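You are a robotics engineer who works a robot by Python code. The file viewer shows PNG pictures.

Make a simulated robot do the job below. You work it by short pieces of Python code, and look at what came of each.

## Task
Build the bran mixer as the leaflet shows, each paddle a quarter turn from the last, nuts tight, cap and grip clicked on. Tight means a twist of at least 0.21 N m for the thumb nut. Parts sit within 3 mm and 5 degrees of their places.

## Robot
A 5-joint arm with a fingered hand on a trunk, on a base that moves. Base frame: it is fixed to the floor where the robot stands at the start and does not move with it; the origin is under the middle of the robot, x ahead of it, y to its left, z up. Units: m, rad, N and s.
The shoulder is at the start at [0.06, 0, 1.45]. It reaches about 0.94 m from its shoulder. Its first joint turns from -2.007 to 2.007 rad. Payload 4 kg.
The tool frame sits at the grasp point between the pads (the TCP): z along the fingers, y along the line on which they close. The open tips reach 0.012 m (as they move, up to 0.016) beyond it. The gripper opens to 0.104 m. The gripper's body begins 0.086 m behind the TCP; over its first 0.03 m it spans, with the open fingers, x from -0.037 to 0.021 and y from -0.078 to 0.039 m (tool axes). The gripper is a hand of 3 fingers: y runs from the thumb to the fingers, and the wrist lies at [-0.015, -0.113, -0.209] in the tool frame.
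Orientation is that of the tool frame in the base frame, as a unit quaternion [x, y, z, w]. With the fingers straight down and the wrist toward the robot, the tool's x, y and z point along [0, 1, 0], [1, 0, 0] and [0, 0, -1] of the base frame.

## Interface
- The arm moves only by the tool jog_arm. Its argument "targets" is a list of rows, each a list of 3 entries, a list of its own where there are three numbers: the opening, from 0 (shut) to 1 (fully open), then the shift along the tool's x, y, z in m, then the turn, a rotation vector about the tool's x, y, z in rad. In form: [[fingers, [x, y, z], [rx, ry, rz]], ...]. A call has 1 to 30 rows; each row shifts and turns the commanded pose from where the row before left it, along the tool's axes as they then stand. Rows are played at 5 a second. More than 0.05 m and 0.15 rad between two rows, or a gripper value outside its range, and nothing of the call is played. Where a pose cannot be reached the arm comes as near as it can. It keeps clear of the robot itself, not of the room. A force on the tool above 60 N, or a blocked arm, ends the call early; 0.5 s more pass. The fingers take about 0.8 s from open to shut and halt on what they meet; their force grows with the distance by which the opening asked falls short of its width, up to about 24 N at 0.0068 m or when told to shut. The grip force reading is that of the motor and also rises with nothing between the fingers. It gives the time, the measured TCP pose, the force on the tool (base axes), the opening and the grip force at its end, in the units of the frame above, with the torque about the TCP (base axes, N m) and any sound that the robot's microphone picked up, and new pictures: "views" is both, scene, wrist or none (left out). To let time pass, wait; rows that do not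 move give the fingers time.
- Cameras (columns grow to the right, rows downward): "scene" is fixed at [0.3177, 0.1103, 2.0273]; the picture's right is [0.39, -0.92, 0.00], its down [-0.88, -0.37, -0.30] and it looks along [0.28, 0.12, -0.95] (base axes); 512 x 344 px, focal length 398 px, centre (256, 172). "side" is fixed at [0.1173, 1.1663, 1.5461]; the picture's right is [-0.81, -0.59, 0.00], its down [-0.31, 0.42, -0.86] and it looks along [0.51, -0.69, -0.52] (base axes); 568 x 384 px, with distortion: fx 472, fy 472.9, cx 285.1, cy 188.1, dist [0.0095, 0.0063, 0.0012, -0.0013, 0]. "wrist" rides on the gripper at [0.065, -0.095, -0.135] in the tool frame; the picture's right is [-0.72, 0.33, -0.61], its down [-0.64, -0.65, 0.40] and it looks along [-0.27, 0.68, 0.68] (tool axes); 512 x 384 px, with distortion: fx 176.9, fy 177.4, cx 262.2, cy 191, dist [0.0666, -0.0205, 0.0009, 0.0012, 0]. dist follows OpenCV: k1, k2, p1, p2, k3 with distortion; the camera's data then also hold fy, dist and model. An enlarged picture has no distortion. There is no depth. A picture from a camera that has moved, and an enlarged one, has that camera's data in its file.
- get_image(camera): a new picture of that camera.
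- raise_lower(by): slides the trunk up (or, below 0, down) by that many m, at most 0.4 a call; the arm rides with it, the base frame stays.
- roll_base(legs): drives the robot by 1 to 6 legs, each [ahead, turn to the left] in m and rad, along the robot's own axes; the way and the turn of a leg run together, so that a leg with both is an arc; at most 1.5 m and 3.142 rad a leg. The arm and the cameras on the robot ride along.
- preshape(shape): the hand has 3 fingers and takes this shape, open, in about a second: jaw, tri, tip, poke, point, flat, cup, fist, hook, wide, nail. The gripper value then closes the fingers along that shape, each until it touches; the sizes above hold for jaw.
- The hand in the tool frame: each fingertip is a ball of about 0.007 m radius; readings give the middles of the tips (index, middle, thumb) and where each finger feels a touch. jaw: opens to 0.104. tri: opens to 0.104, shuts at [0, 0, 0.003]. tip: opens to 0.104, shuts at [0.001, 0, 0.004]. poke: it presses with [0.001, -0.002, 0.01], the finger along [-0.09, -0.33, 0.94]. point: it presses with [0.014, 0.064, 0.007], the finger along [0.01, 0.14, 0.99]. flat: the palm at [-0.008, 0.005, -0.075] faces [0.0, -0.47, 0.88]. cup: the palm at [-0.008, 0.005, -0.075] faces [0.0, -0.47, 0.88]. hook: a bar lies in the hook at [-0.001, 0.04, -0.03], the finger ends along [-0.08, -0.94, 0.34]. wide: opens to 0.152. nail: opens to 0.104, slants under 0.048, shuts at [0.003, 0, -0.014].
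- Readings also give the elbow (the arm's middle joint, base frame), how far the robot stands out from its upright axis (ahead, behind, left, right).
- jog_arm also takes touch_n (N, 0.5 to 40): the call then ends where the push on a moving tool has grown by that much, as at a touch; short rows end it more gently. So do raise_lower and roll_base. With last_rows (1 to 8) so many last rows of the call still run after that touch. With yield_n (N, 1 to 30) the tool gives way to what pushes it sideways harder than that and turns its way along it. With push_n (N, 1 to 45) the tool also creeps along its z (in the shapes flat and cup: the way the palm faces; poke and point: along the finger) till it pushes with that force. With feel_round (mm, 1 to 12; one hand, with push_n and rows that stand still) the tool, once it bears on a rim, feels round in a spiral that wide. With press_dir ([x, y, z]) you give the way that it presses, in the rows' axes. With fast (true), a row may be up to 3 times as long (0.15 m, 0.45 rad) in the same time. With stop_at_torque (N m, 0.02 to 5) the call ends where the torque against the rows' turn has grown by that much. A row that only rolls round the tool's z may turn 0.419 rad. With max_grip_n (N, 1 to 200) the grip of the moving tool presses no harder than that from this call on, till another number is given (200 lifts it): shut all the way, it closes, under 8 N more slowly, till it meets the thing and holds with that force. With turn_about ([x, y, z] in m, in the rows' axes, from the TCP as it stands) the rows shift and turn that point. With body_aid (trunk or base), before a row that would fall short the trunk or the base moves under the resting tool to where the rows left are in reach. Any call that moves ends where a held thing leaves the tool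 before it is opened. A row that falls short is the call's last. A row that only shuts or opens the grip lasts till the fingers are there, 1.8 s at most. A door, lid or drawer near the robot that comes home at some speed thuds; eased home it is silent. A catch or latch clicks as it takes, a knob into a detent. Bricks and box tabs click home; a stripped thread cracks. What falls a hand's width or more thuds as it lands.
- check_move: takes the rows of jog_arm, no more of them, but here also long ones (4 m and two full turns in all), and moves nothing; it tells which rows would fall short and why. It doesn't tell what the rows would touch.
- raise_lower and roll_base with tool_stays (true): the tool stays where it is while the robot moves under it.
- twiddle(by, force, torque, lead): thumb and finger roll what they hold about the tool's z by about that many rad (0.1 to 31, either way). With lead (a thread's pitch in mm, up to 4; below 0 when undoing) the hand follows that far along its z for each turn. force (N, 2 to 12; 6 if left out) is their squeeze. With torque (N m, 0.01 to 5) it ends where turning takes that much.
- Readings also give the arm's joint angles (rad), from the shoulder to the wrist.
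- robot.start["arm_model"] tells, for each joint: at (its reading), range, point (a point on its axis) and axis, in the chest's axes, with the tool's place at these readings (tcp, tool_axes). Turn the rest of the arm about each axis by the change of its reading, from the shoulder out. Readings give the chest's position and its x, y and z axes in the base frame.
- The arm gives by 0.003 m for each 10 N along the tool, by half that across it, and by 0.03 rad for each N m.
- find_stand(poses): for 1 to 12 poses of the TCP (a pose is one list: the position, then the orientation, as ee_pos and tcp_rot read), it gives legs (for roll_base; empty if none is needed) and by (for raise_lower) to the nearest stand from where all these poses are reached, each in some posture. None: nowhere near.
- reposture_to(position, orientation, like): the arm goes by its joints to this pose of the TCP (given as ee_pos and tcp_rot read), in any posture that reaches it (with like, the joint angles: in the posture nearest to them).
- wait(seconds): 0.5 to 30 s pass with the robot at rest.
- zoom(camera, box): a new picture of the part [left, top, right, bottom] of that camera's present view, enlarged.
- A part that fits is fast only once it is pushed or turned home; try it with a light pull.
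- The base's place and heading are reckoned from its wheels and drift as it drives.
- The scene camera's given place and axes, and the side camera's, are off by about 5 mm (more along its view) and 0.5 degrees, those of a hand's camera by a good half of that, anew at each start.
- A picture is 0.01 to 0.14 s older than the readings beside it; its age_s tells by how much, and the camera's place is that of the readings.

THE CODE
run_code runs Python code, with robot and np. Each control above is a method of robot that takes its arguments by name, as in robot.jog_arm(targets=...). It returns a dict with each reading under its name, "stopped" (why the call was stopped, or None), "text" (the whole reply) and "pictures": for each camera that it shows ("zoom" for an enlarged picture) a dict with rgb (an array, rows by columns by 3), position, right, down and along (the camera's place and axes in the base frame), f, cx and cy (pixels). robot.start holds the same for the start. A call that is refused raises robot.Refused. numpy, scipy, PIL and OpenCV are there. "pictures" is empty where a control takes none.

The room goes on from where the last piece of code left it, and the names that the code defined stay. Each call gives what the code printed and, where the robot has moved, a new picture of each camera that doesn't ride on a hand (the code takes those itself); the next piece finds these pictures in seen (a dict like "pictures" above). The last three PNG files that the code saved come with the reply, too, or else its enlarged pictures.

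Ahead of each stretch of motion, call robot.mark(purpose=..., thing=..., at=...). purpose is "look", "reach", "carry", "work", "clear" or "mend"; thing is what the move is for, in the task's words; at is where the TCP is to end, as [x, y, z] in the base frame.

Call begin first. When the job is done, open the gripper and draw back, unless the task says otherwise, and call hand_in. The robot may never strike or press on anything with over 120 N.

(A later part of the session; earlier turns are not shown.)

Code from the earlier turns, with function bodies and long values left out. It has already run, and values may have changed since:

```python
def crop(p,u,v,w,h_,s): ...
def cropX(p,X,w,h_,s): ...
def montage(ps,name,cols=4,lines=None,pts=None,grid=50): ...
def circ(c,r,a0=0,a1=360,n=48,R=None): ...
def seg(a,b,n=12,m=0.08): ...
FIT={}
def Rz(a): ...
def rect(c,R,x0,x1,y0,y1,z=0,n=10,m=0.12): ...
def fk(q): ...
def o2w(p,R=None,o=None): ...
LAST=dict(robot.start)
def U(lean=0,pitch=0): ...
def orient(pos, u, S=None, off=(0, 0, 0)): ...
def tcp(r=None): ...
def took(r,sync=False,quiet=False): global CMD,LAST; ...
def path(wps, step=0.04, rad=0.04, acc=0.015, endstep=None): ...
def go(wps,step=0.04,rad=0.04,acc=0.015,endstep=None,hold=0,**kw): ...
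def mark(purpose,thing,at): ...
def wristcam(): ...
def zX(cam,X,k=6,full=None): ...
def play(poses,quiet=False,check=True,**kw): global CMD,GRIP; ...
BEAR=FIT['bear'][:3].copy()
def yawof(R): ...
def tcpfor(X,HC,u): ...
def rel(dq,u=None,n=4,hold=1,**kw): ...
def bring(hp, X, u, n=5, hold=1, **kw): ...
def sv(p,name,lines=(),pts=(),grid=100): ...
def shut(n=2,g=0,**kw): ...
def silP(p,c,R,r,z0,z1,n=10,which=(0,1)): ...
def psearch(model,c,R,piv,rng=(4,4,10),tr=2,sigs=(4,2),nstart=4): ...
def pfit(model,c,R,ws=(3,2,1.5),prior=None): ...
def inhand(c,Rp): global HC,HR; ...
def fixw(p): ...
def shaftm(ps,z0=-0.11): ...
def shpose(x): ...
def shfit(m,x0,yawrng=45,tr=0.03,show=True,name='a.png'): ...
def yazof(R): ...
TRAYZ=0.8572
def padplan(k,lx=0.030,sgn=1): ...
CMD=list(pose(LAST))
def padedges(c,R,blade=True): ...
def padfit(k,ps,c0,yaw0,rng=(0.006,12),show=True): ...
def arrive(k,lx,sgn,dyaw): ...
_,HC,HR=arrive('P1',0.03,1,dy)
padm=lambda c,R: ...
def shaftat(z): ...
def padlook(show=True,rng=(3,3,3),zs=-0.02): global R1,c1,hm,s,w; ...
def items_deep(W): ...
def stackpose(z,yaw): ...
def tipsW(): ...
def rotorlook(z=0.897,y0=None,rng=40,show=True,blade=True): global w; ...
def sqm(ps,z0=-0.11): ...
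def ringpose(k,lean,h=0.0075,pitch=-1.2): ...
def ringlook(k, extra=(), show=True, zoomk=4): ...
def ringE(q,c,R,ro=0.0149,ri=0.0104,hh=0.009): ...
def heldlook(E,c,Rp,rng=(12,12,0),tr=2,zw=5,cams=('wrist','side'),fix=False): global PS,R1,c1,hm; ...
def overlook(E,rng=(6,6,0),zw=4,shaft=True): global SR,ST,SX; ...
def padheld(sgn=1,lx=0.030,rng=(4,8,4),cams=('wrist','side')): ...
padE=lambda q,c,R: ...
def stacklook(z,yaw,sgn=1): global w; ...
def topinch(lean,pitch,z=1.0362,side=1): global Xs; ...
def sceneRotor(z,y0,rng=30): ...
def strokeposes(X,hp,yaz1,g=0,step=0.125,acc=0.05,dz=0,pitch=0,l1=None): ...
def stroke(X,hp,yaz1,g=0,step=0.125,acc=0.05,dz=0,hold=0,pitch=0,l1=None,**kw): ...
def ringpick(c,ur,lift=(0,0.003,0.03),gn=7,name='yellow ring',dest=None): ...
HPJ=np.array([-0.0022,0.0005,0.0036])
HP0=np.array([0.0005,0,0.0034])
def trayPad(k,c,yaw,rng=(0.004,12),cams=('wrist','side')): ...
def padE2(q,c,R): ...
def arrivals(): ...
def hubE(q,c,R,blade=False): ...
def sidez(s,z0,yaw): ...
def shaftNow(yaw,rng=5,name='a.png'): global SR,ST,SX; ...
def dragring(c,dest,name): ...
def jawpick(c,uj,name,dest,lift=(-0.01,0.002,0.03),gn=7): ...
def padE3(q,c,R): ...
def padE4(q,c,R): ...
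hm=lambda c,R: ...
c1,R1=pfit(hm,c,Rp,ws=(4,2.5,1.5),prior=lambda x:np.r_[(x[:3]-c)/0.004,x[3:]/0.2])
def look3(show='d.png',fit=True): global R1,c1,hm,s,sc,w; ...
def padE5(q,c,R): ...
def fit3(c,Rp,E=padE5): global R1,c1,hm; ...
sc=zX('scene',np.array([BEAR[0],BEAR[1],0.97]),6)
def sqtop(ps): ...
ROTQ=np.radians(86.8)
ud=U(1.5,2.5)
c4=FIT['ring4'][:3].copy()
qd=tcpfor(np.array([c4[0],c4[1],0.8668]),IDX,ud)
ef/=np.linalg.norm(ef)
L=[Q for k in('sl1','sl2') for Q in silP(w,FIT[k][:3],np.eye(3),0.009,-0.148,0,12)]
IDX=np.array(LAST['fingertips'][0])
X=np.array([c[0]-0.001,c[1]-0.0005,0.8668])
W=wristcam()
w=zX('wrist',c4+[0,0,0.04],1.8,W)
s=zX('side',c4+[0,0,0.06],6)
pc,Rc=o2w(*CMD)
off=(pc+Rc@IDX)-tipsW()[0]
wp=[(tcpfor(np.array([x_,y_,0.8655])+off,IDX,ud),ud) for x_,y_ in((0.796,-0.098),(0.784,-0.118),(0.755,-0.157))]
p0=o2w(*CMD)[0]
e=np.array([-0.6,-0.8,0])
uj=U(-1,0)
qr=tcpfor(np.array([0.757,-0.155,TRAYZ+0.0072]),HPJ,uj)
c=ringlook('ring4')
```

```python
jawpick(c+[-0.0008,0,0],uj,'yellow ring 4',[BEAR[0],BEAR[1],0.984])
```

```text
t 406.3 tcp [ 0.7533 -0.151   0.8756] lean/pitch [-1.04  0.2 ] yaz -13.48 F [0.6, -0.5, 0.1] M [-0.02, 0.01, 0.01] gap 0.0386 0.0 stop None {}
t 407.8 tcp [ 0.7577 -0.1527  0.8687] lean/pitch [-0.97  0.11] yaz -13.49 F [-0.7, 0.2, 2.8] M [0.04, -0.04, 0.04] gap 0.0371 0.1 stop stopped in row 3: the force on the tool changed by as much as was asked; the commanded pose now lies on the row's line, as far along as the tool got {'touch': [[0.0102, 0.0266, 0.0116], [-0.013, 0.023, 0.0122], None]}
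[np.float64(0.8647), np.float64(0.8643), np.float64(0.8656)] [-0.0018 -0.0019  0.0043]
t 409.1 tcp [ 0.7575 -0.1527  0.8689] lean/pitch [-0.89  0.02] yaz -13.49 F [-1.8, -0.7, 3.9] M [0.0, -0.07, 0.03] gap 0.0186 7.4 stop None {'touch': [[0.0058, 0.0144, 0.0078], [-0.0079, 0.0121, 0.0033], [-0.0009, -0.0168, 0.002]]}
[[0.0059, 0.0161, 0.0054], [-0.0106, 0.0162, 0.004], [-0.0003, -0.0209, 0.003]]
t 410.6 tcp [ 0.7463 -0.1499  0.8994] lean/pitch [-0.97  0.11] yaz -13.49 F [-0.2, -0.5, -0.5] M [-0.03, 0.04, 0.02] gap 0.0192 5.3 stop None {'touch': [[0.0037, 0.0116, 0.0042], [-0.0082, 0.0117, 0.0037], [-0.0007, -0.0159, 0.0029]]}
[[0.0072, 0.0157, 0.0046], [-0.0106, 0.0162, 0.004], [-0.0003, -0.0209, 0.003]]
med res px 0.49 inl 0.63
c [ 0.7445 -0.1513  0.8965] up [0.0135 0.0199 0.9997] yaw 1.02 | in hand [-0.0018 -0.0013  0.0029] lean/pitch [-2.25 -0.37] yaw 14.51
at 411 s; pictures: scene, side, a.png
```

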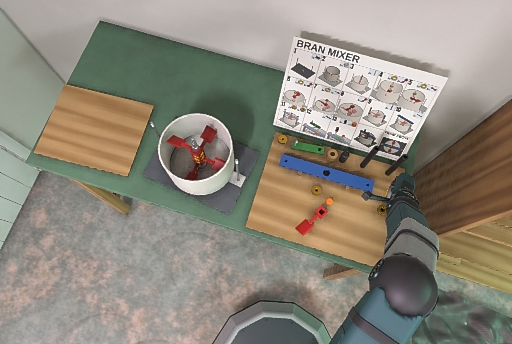

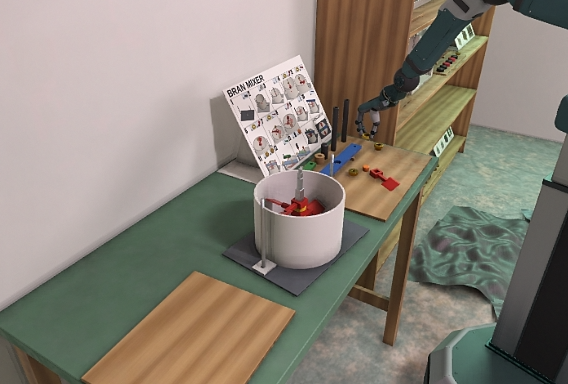

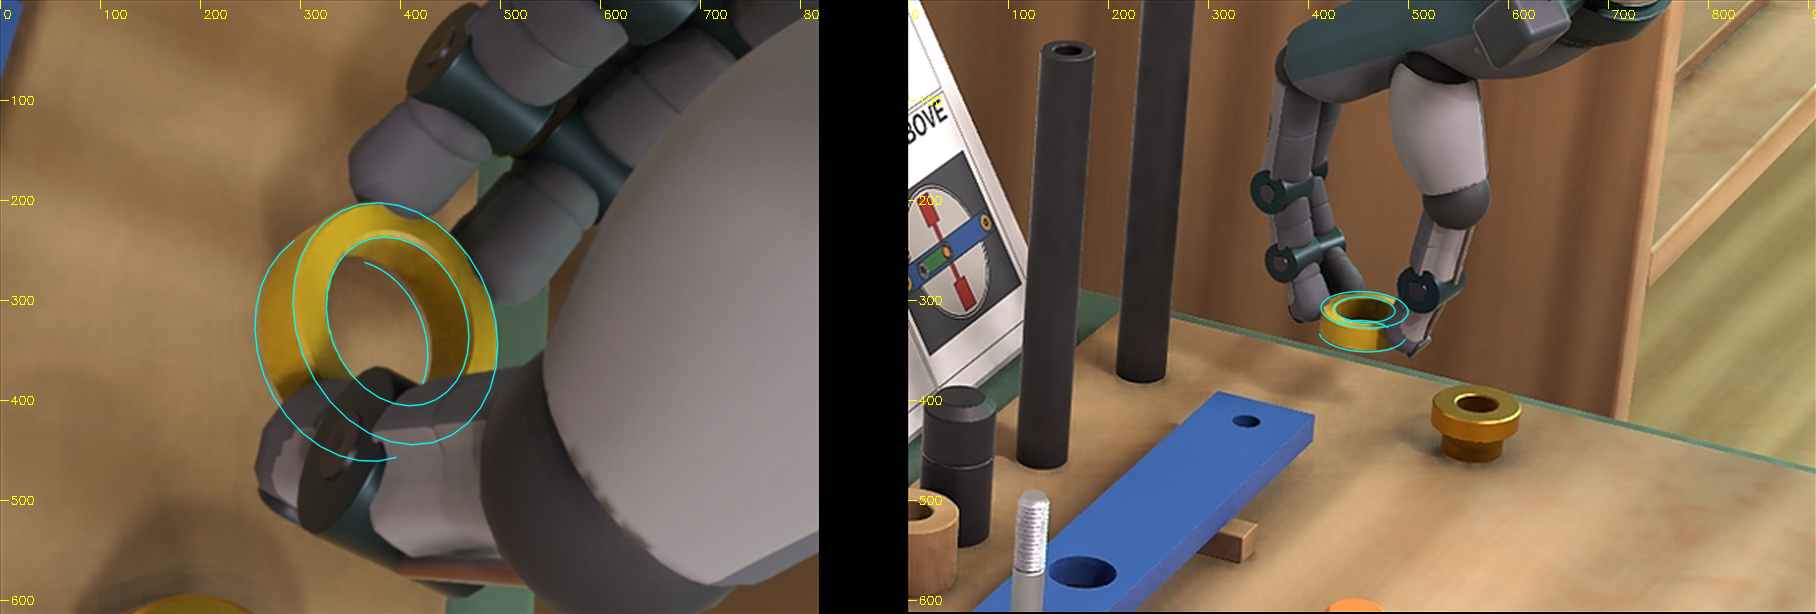

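```python
SX=np.array([0.003,-0.003,ROTQ,1.052]);ST,SR=shpose(SX)
uj=U(-1.8,-0.3);q=tcpfor(ST+[-0.001,-0.0015,0.018],HC,uj)
r=go([([0.68,-0.125,0.925],uj),([0.645,0.06,0.96],uj),([0.63,0.22,1.09],uj),(q+[0,-0.015,0.010],uj),(q,uj)],step=0.034,rad=0.06,acc=0.008,endstep=0.006,hold=0)
print(LAST['fingertips'])
def overlook2(E,rng=(6,6,0),zw=4):
    global SX,ST,SR
    overlook(E,rng,zw,shaft=False)
    ps=[zX('side',BEAR+[0,0,0.135],6),fixw(zX('wrist',BEAR+[0,0,0.125],4,W))]
    SX=shfit(shaftm(ps,z0=-0.07),SX,3,0.016,name='b.png');SX[3]=1.052;ST,SR=shpose(SX)
    print('part - shaft axis mm',(c1-shaftat(c1[2]))*1000)
if LAST['finger_force']>2: overlook2(ringE)
```

```text
t 415.7 tcp [0.6256 0.4113 1.0722] lean/pitch [-1.85 -0.09] yaz 36.0 F [0.1, 0.1, -0.7] M [-0.01, -0.02, -0.05] gap 0.0192 5.0 stop None {'touch': [[0.0033, 0.013, 0.0041], [-0.008, 0.0116, 0.0037], [-0.0013, -0.0149, 0.0035]]}
[[0.0053, 0.0158, 0.0056], [-0.0101, 0.0172, 0.0031], [-0.0008, -0.0208, 0.003]]
med res px 0.44 inl 0.64
camera shift mm [2.5139 0.1671 1.2682] rot deg [-0.0537 -0.0394 -0.0568]
med res px 0.41 inl 0.62
c [0.6265 0.4091 1.0696] up [-0.0318  0.0237  0.9992] yaw 54.08 | in hand [-0.0024 -0.0005  0.0026] lean/pitch [-4.02  0.59] yaw 18.09
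part - shaft axis mm [-0.4576 -1.495   0.    ]
med res px 0.33 inl 0.69
shaft top [0.6271 0.4111 1.0528] off mm [ 0.7265 -0.1451] tilt deg [ 0.23 -0.04] yaw 86.7
part - shaft axis mm [-0.645  -1.9419  0.    ]
at 416 s; pictures: scene, side, a.png, b.png
```

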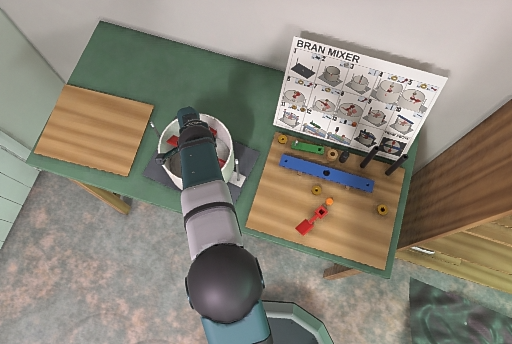

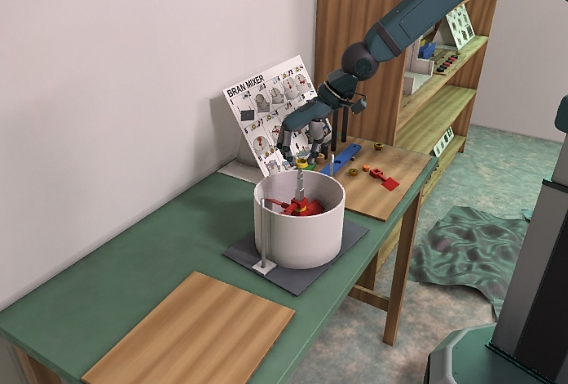

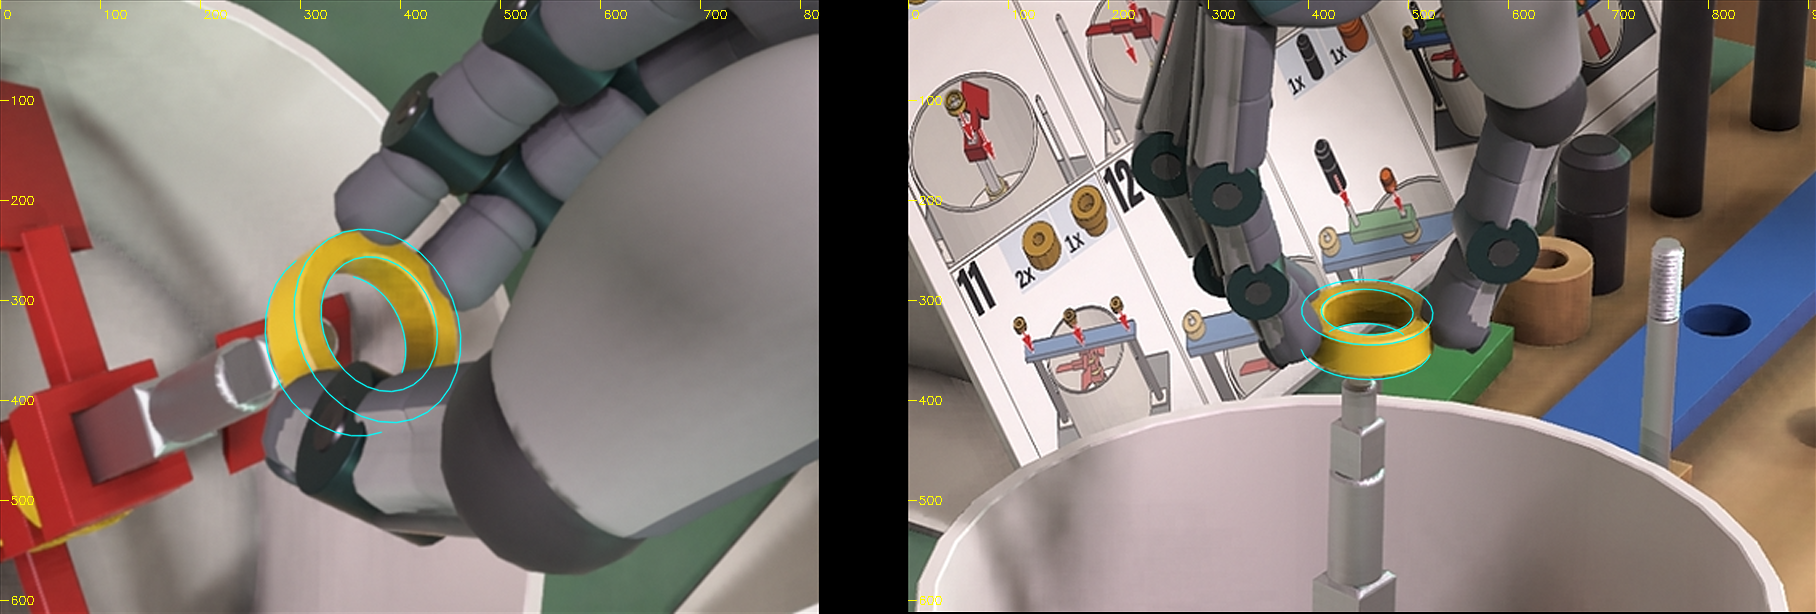

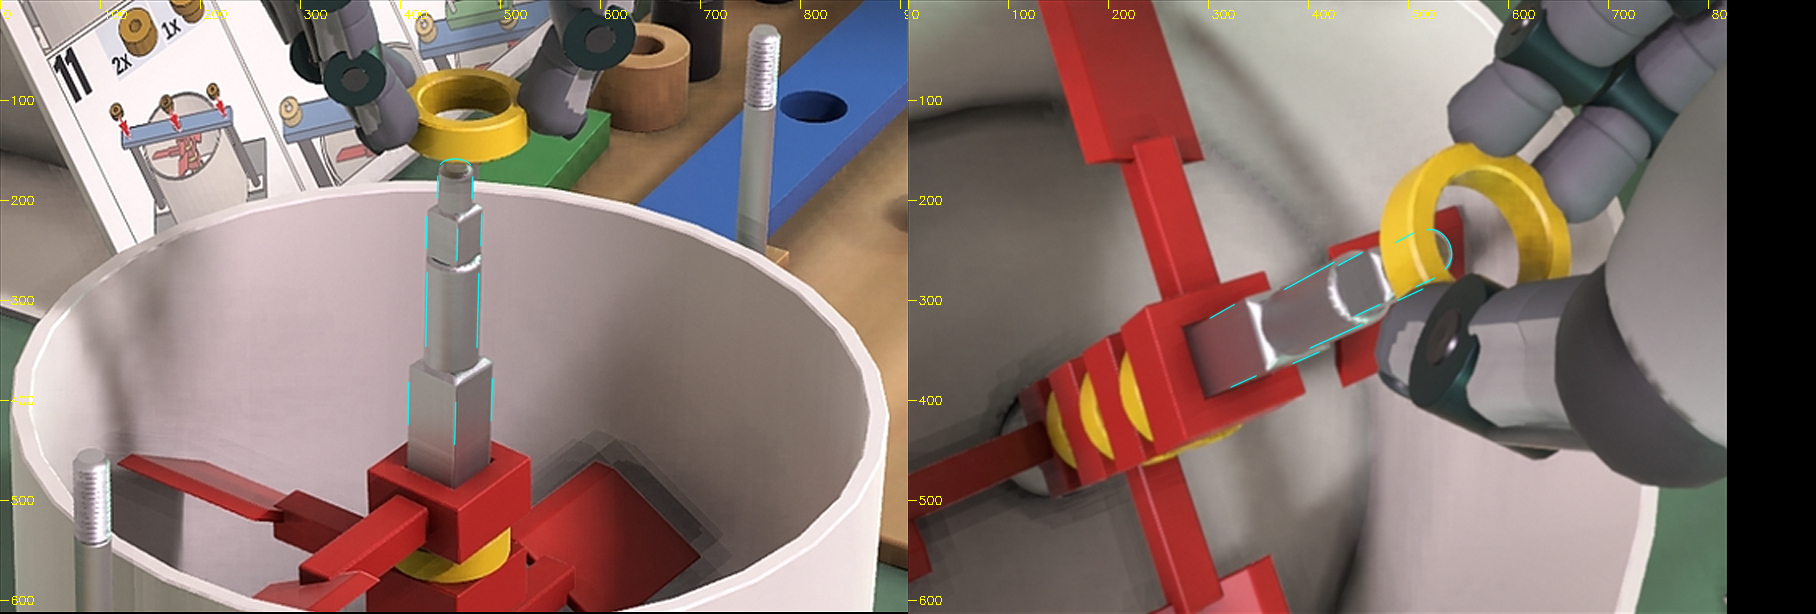

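```python
r=rel([0.0005,0.0014,-0.006],U(-2.5,0),n=1,hold=0)
r=rel([0,0,-0.049],n=7,hold=0)
r=rel([0,0,-0.036],n=4,hold=0,touch_n=3.5)
b0=zX('side',np.array([BEAR[0],BEAR[1],0.985]),6)
p,R=tcp();print('ring top',(p+R@HC)[2])
if p[2]<0.989:
    mark('clear','yellow ring 4',[0.62,0.39,1.09])
    r=shut(1,g=0.38)
c=np.array([BEAR[0],BEAR[1],0.981]);b=zX('side',np.array([BEAR[0],BEAR[1],0.985]),6)
montage([crop(b0,284,230,300,240,3),crop(b,284,230,300,240,3)],'a.png',cols=2,grid=0,lines=[circ(c,0.0149)])
```

```text
t 416.4 tcp [0.6263 0.4145 1.0676] lean/pitch [-2.51 -0.11] yaz 35.07 F [0.8, 0.6, -0.3] M [0.0, 0.05, 0.0] gap 0.0192 4.9 stop None {'touch': [[0.003, 0.0136, 0.0044], [-0.0082, 0.0122, 0.0042], [-0.0013, -0.0152, 0.0031]]}
t 418.1 tcp [0.6265 0.413  1.0187] lean/pitch [-2.36 -0.07] yaz 35.07 F [-0.1, 0.0, -0.2] M [-0.02, -0.01, 0.01] gap 0.0192 5.1 stop None {'touch': [[0.0031, 0.0119, 0.0055], [-0.0081, 0.012, 0.0049], [0.0001, -0.0149, 0.0028]]}
t 419.9 tcp [0.6261 0.413  0.9836] lean/pitch [-2.41 -0.17] yaz 35.07 F [0.1, 0.4, 2.8] M [0.0, -0.02, -0.03] gap 0.019 5.9 stop None {'touch': [[0.003, 0.0127, 0.0069], [-0.0094, 0.0122, 0.0039], [-0.0006, -0.0164, 0.004]]}
ring top 0.9809358443468663
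t 421.2 tcp [0.626  0.4133 0.9823] lean/pitch [-2.36 -0.07] yaz 35.07 F [0.0, -0.3, 0.1] M [-0.01, 0.0, 0.02] gap 0.0406 0.1 stop None {}
at 421 s; pictures: scene, side, a.png
```

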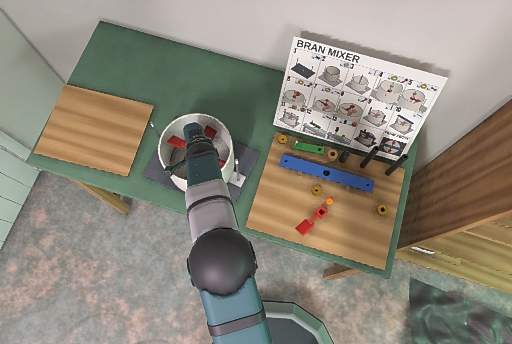

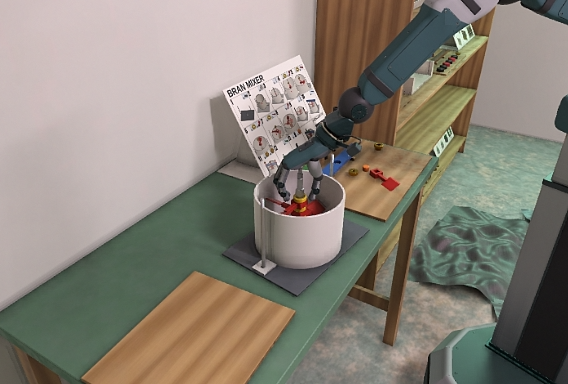

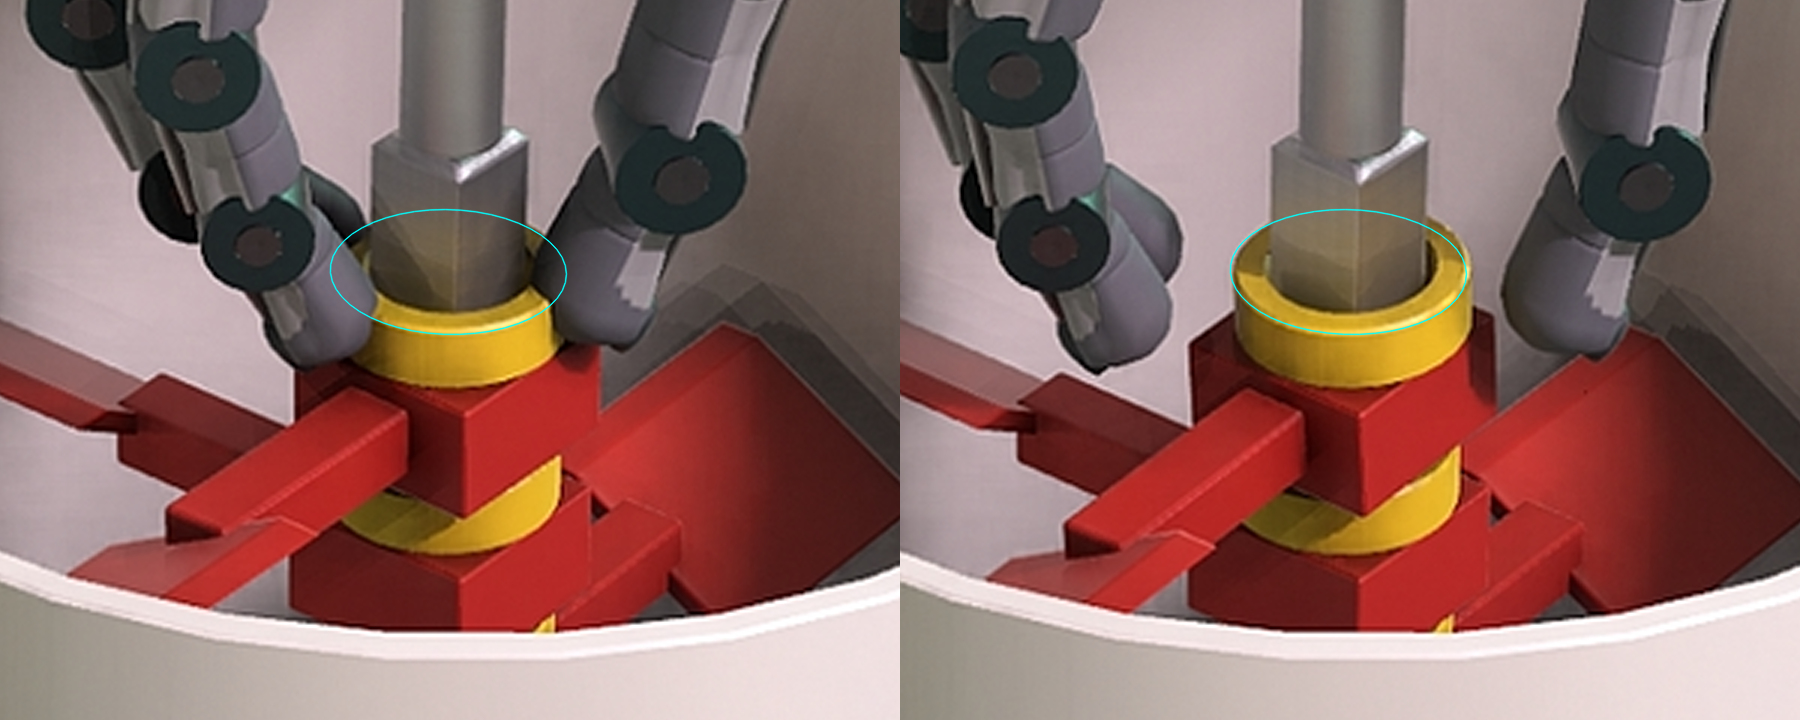

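```python
x=FIT['P3'];Xg=x[:3]+Rz(x[3])@[0.026,0,0];Xg[2]=TRAYZ+0.0098;ug=U(42,0);g=tcpfor(Xg,HP0,ug);Rg=orient(g,ug)
print(g,'yaz',np.degrees(yazof(Rg)),'normal',np.degrees(x[3])-90)
def arrivalNow(cpad,yaw,p,R):
    hc=R.T@(cpad-p);hr=R.T@Rz(yaw);return np.degrees(yawof(orient(np.array([BEAR[0],BEAR[1],1.01]),R.T@[0,0,-1.],None,hc)@hr))%360
print('arrival unturned',arrivalNow(x[:3],x[3],g,Rg))
p0=o2w(*CMD)[0]
ps=path([([p0[0],p0[1],1.088],uj,0.38),([0.612,0.25,1.088],U(14,0),0.5),(g+[0,0.02,0.11],U(38,0),0.6),(g+[0,0,0.05],ug,0.6)],step=0.045,rad=0.03,acc=0.015,endstep=0.008)
mark('reach','paddle 5',g)
r=play(ps)
W=wristcam();w=zX('wrist',FIT['P3'][:3]+[-0.03,0.015,0],2.5,W)
r=took(robot.preshape(shape='tip'));GRIP=1.0
r=rel([0,0,-0.018],n=4,hold=0,g=0.2)
keep=FIT['P3'].copy();padfit('P3',[w],keep[:2],keep[3],rng=(0.003,3));print((FIT['P3']-keep)[:2]*1000)
```

```text
[0.5966 0.0287 0.8699] yaz 50.4163993509533 normal 63.86478088118881
arrival unturned 187.89193518987926
t 424.8 tcp [0.5963 0.0298 0.9184] lean/pitch [41.86 -0.07] yaz 50.21 F [-0.9, -0.1, -1.0] M [-0.02, 0.03, 0.0] gap 0.0615 0.2 stop None {}
t 425.7 tcp [0.5962 0.03   0.9187] lean/pitch [41.86 -0.07] yaz 50.21 F [-0.4, -0.1, 0.2] M [-0.03, -0.02, 0.0] gap 0.0961 0.2 stop None {}
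t 428.0 tcp [0.5964 0.0293 0.9032] lean/pitch [41.86 -0.07] yaz 50.21 F [0.3, 0.2, -0.4] M [-0.01, -0.01, -0.03] gap 0.0355 0.0 stop None {}
med res px 0.32 inl 0.83
P3 [0.6209 0.0157] 153.9
[-0.4561 -0.3248]
at 428 s; pictures: scene, side, a.png
```

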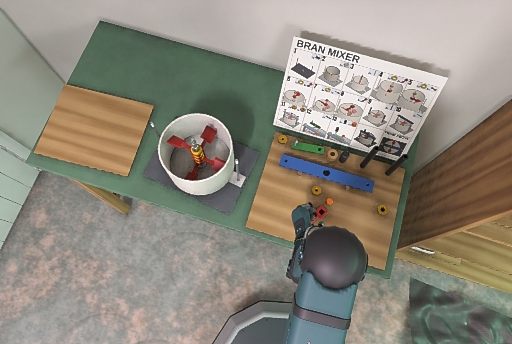

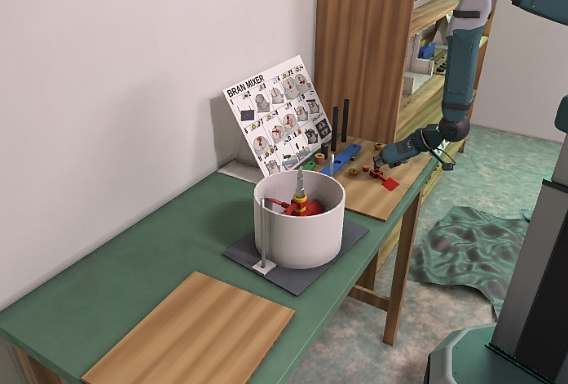

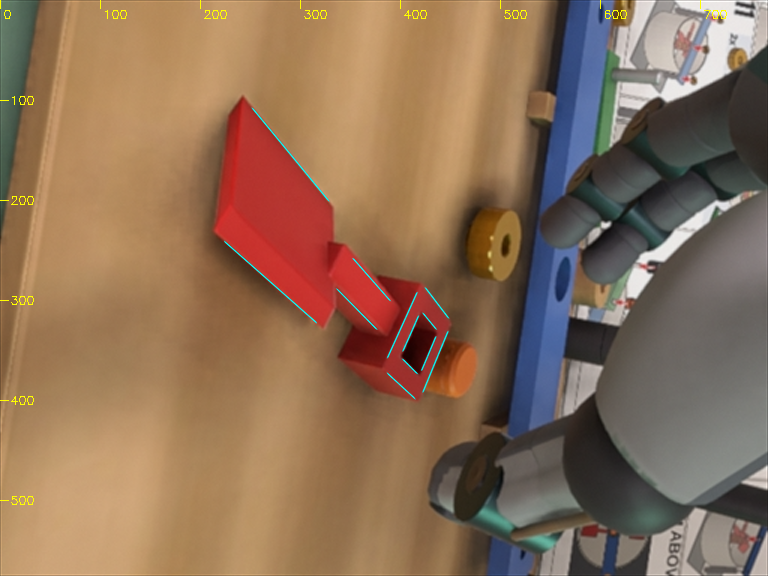

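```python
x=FIT['P3'];Xg=x[:3]+Rz(x[3])@[0.0265,0,0];Xg[2]=TRAYZ+0.009
r=bring(HP0,Xg+[0,0,0.012],ug,n=3,hold=0);print(LAST['fingertips'])
r=bring(HP0,Xg,ug,n=3,hold=0,touch_n=2.5)
T_=tipsW();print(T_[0],T_[2])
r=shut(2,g=0,max_grip_n=10)
if LAST['finger_force']<4:r=shut(2,g=0)
T_=tipsW();print(T_[0],T_[2],LAST['fingertips'])
def padE6(q,c,R):
    a=0.0139;P=lambda *v:c+R@np.array(v)
    if q['cam']=='wrist':return [seg(P(0.047,-0.0168,-0.0152),P(0.0896,-0.0168,-0.0152),10),seg(P(0.05,0.0165,0),P(0.0896,0.0165,0),10)]
    if q['cam']=='scene':return [Q for b in(a,0.0076) for Q in rect(c,R,-b,b,-b,b,n=6)]
    return [seg(P(-a,-a,0),P(a,-a,0),8),seg(P(-a,-a,0),P(-a,a,0),8),seg(P(0.047,-0.0168,-0.0152),P(0.0896,-0.0168,-0.0152),10),seg(P(0.06,0.0165,0),P(0.0896,0.0165,0),8)]
def tray3(yaw,z=0.8733,rng=(3,3,8)):
    global w,s,sc,c1,R1,hm
    T_=tipsW();m=(T_[0]+T_[2])/2;Rp=Rz(yaw);c=m-Rp@[0.0265,0,0];c[2]=z
    W=wristcam();w=zX('wrist',m+Rp@[0.015,0,0],2.5,W);s=zX('side',m+Rp@[0.015,0,0],6);sc=zX('scene',m,6)
    hm=lambda c,R:[(q,Q) for q in(w,s,sc) for Q in padE6(q,c,R)]
    c1,R1=psearch(hm,c,Rp,m,rng=rng,tr=2,nstart=3)
    c1,R1=pfit(hm,c1,R1,ws=(3,2,1.5),prior=lambda x:np.r_[(x[:3]-c)/0.004,x[3:]/0.2]);inhand(c1,R1)
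    montage([crop(w,256,192,512,384,1.5),crop(s,284,192,284,192,3),crop(sc,256,172,340,230,2.3)],'d.png',cols=2,lines=padedges(c1,R1),grid=0)
    print('arrival',arrivalNow(c1,yawof(R1),*tcp()))
tray3(np.radians(147))
```

```text
t 429.3 tcp [0.5958 0.029  0.8816] lean/pitch [41.86 -0.07] yaz 50.21 F [0.3, -0.3, -0.3] M [-0.01, -0.01, 0.01] gap 0.0199 0.0 stop None {}
[[0.0016, 0.0167, 0.0045], [-0.0092, -0.0042, -0.047], [0.0003, -0.0185, 0.0028]]
t 430.2 tcp [0.5939 0.0287 0.8703] lean/pitch [41.84 -0.11] yaz 50.11 F [-0.3, -0.5, 1.5] M [-0.05, 0.0, -0.01] gap 0.0202 0.0 stop None {'touch': [None, None, [0.0031, -0.0204, 0.0122]]}
[0.6078 0.0398 0.8675] [0.5833 0.0135 0.868 ]
t 431.4 tcp [0.5942 0.0292 0.8705] lean/pitch [41.94 -0.17] yaz 50.36 F [1.5, 1.3, 2.1] M [-0.01, -0.01, -0.01] gap 0.0047 9.6 stop None {'touch': [[0.0002, 0.0072, 0.0053], None, [0.0003, -0.0045, 0.0037]]}
[0.6026 0.0354 0.8669] [0.5901 0.0201 0.8682] [[0.0005, 0.0102, 0.0044], [-0.0083, -0.0029, -0.0478], [-0.0005, -0.0096, 0.0035]]
med res px 0.19 inl 0.82
c [0.6191 0.0123 0.8734] up [0.0171 0.0252 0.9995] yaw 144.81 | in hand [-0.0242  0.0029  0.0179] lean/pitch [41.77 -1.91] yaw 94.45
arrival 179.12173186067275
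at 431 s; pictures: scene, side, d.png
```

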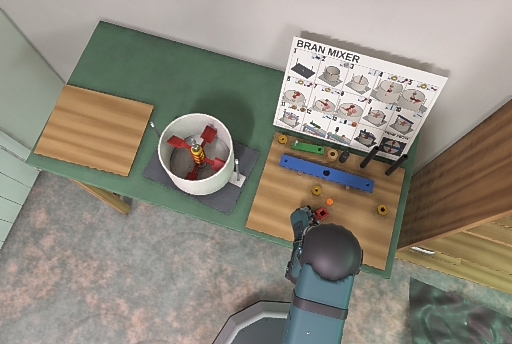

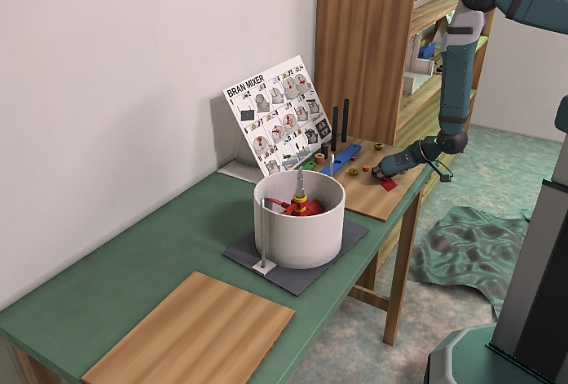

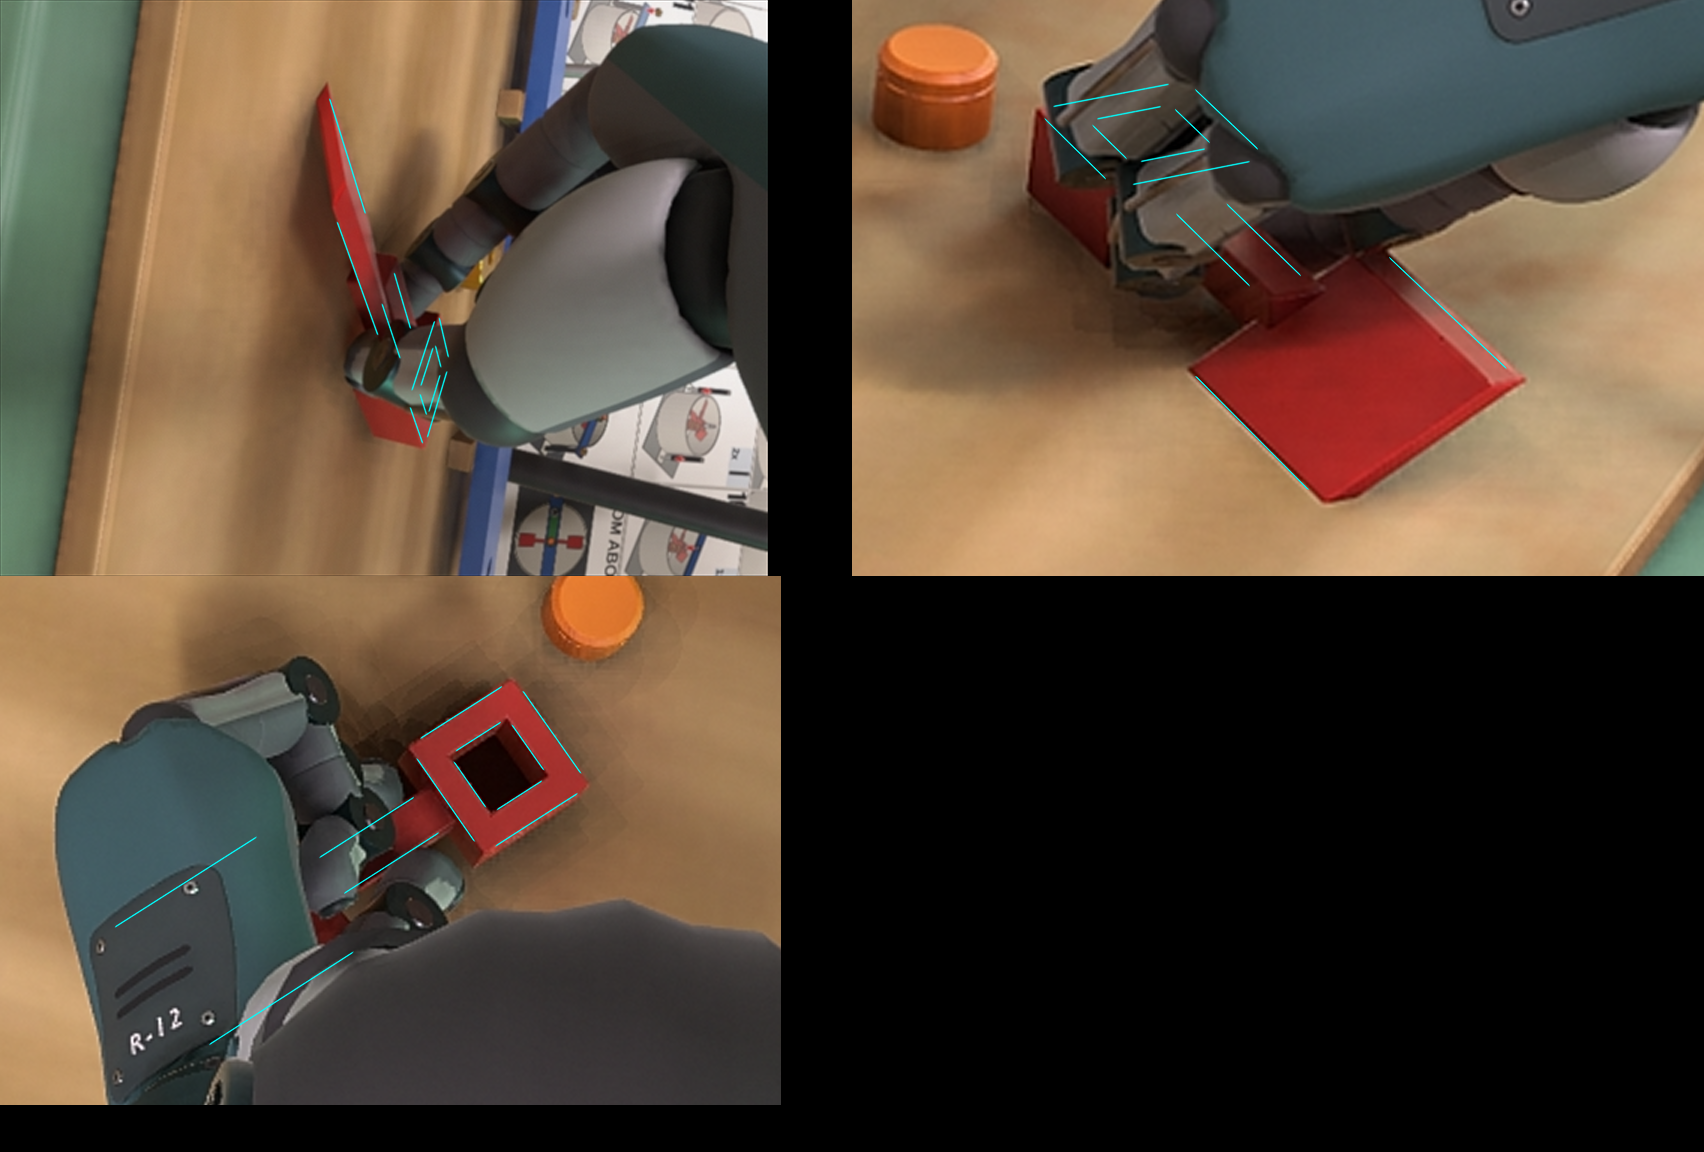

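```python
mark('carry','paddle 5',[0.597,0.413,0.994])
r=rel([0,0.0,0.03],n=4,hold=1);print(LAST['fingertips'])
tray3(np.radians(144),z=0.9033,rng=(5,5,5))
```

```text
t 432.6 tcp [0.5949 0.0272 0.8981] lean/pitch [41.87 -0.03] yaz 50.31 F [0.1, -0.2, 0.3] M [-0.01, -0.02, 0.02] gap 0.0036 4.5 stop None {'touch': [[0.0007, 0.0057, 0.0053], None, [0.0004, -0.005, 0.0031]]}
[[0.0004, 0.0097, 0.0054], [-0.0089, -0.0019, -0.0568], [-0.0004, -0.0104, 0.0029]]
med res px 0.3 inl 0.69
c [0.6169 0.0094 0.9033] up [0.106  0.1354 0.9851] yaw 140.73 | in hand [-0.0245  0.0004  0.015 ] lean/pitch [41.58 -9.93] yaw 90.42
arrival 175.1631777382268
at 433 s; pictures: scene, side, d.png
```

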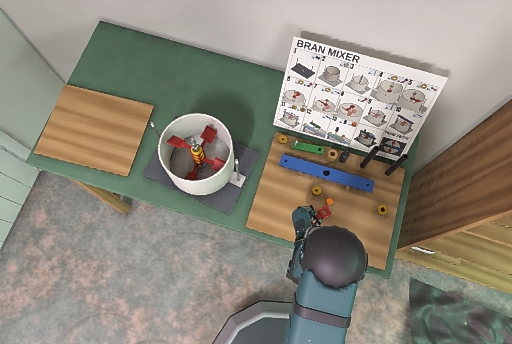

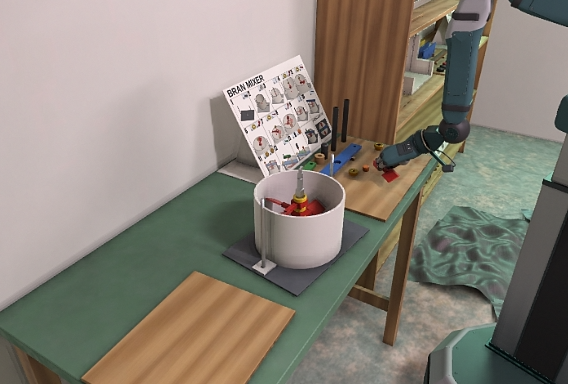

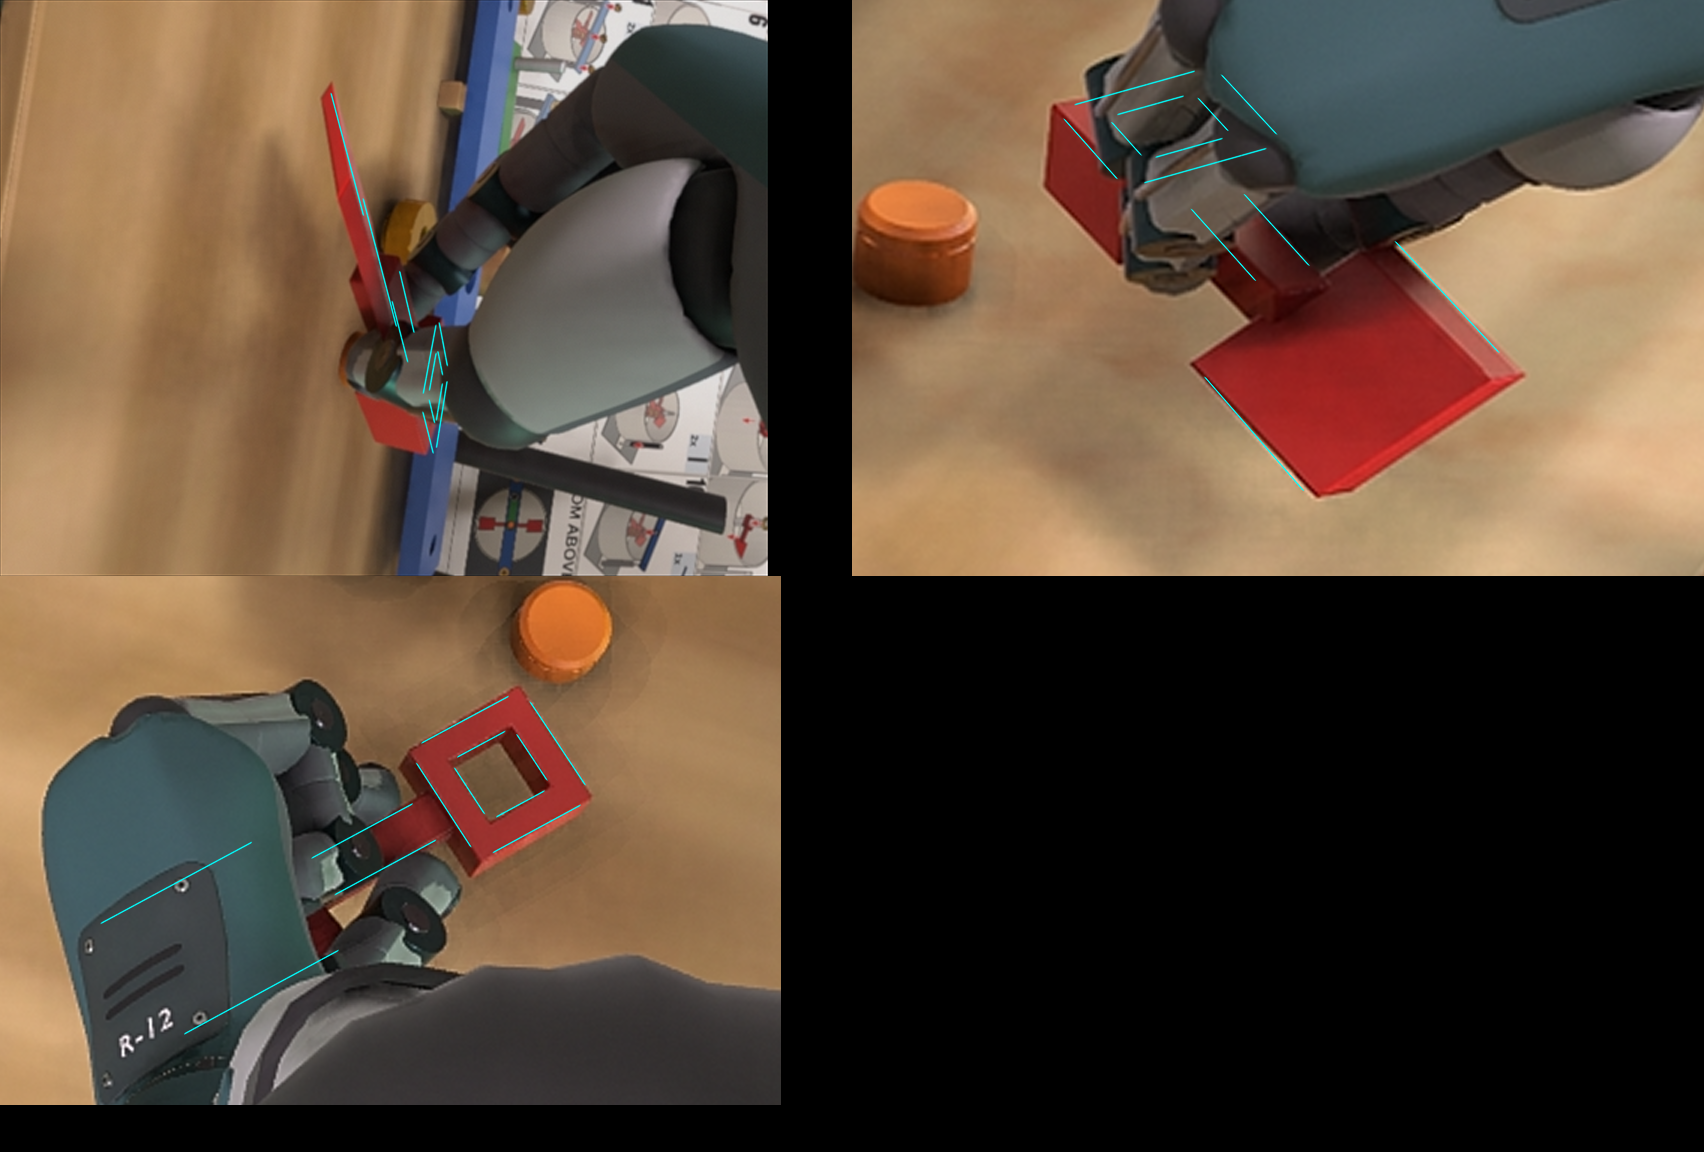

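```python
def padE7(q,c,R):
    a=0.0139;P=lambda *v:c+R@np.array(v)
    if q['cam']=='wrist':return [seg(P(0.05,-0.0168,-0.0152),P(0.0896,-0.0168,-0.0152),10),seg(P(-a,a,-0.016),P(0.004,a,-0.016),6),seg(P(-a,a,0),P(-a,a,-0.016),6)]
    if q['cam']=='scene':return [Q for b in(a,0.0076) for Q in rect(c,R,-b,b,-b,b,n=6)]+[seg(P(-a,a,-0.016),P(a,a,-0.016),8)]
    return [seg(P(-a,-a,0),P(0.002,-a,0),6),seg(P(-a,-a,-0.016),P(0.008,-a,-0.016),6),seg(P(-a,-a,0),P(-a,-a,-0.016),6),seg(P(0.047,-0.0168,-0.0152),P(0.0896,-0.0168,-0.0152),10),seg(P(0.06,0.0165,0),P(0.0896,0.0165,0),8)]
def fit7(c,Rp,rng=(4,4,3)):
    global c1,R1,hm
    hm=lambda c,R:[(q,Q) for q in(w,s,sc) for Q in padE7(q,c,R)]
    c1,R1=psearch(hm,c,Rp,c,rng=rng,tr=2,nstart=3)
    c1,R1=pfit(hm,c1,R1,ws=(3,2,1.5),prior=lambda x:np.r_[(x[:3]-c)/0.004,x[3:]/0.2]);inhand(c1,R1)
    ims=[crop(w,256,192,512,384,1.5),cropX(s,c1+R1@[0.03,0,0],284,192,3),cropX(sc,c1,340,230,2.3)]
    montage(ims,'d.png',cols=2,lines={i:padE7(q,c1,R1) for i,q in enumerate((w,s,sc))},grid=0)
fit7(np.array([0.6169,0.0094,0.902]),Rz(np.radians(141)));arrivals()
```

```text
med res px 0.23 inl 0.87
c [0.6171 0.0096 0.903 ] up [0.0027 0.0311 0.9995] yaw 142.65 | in hand [-0.0244  0.0007  0.0153] lean/pitch [40.85 -1.5 ] yaw 92.34
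37.8 173.9
38.8 174.5
39.8 175.1
40.8 175.7
41.8 176.3
42.8 176.8
at 433 s; pictures: d.png
```

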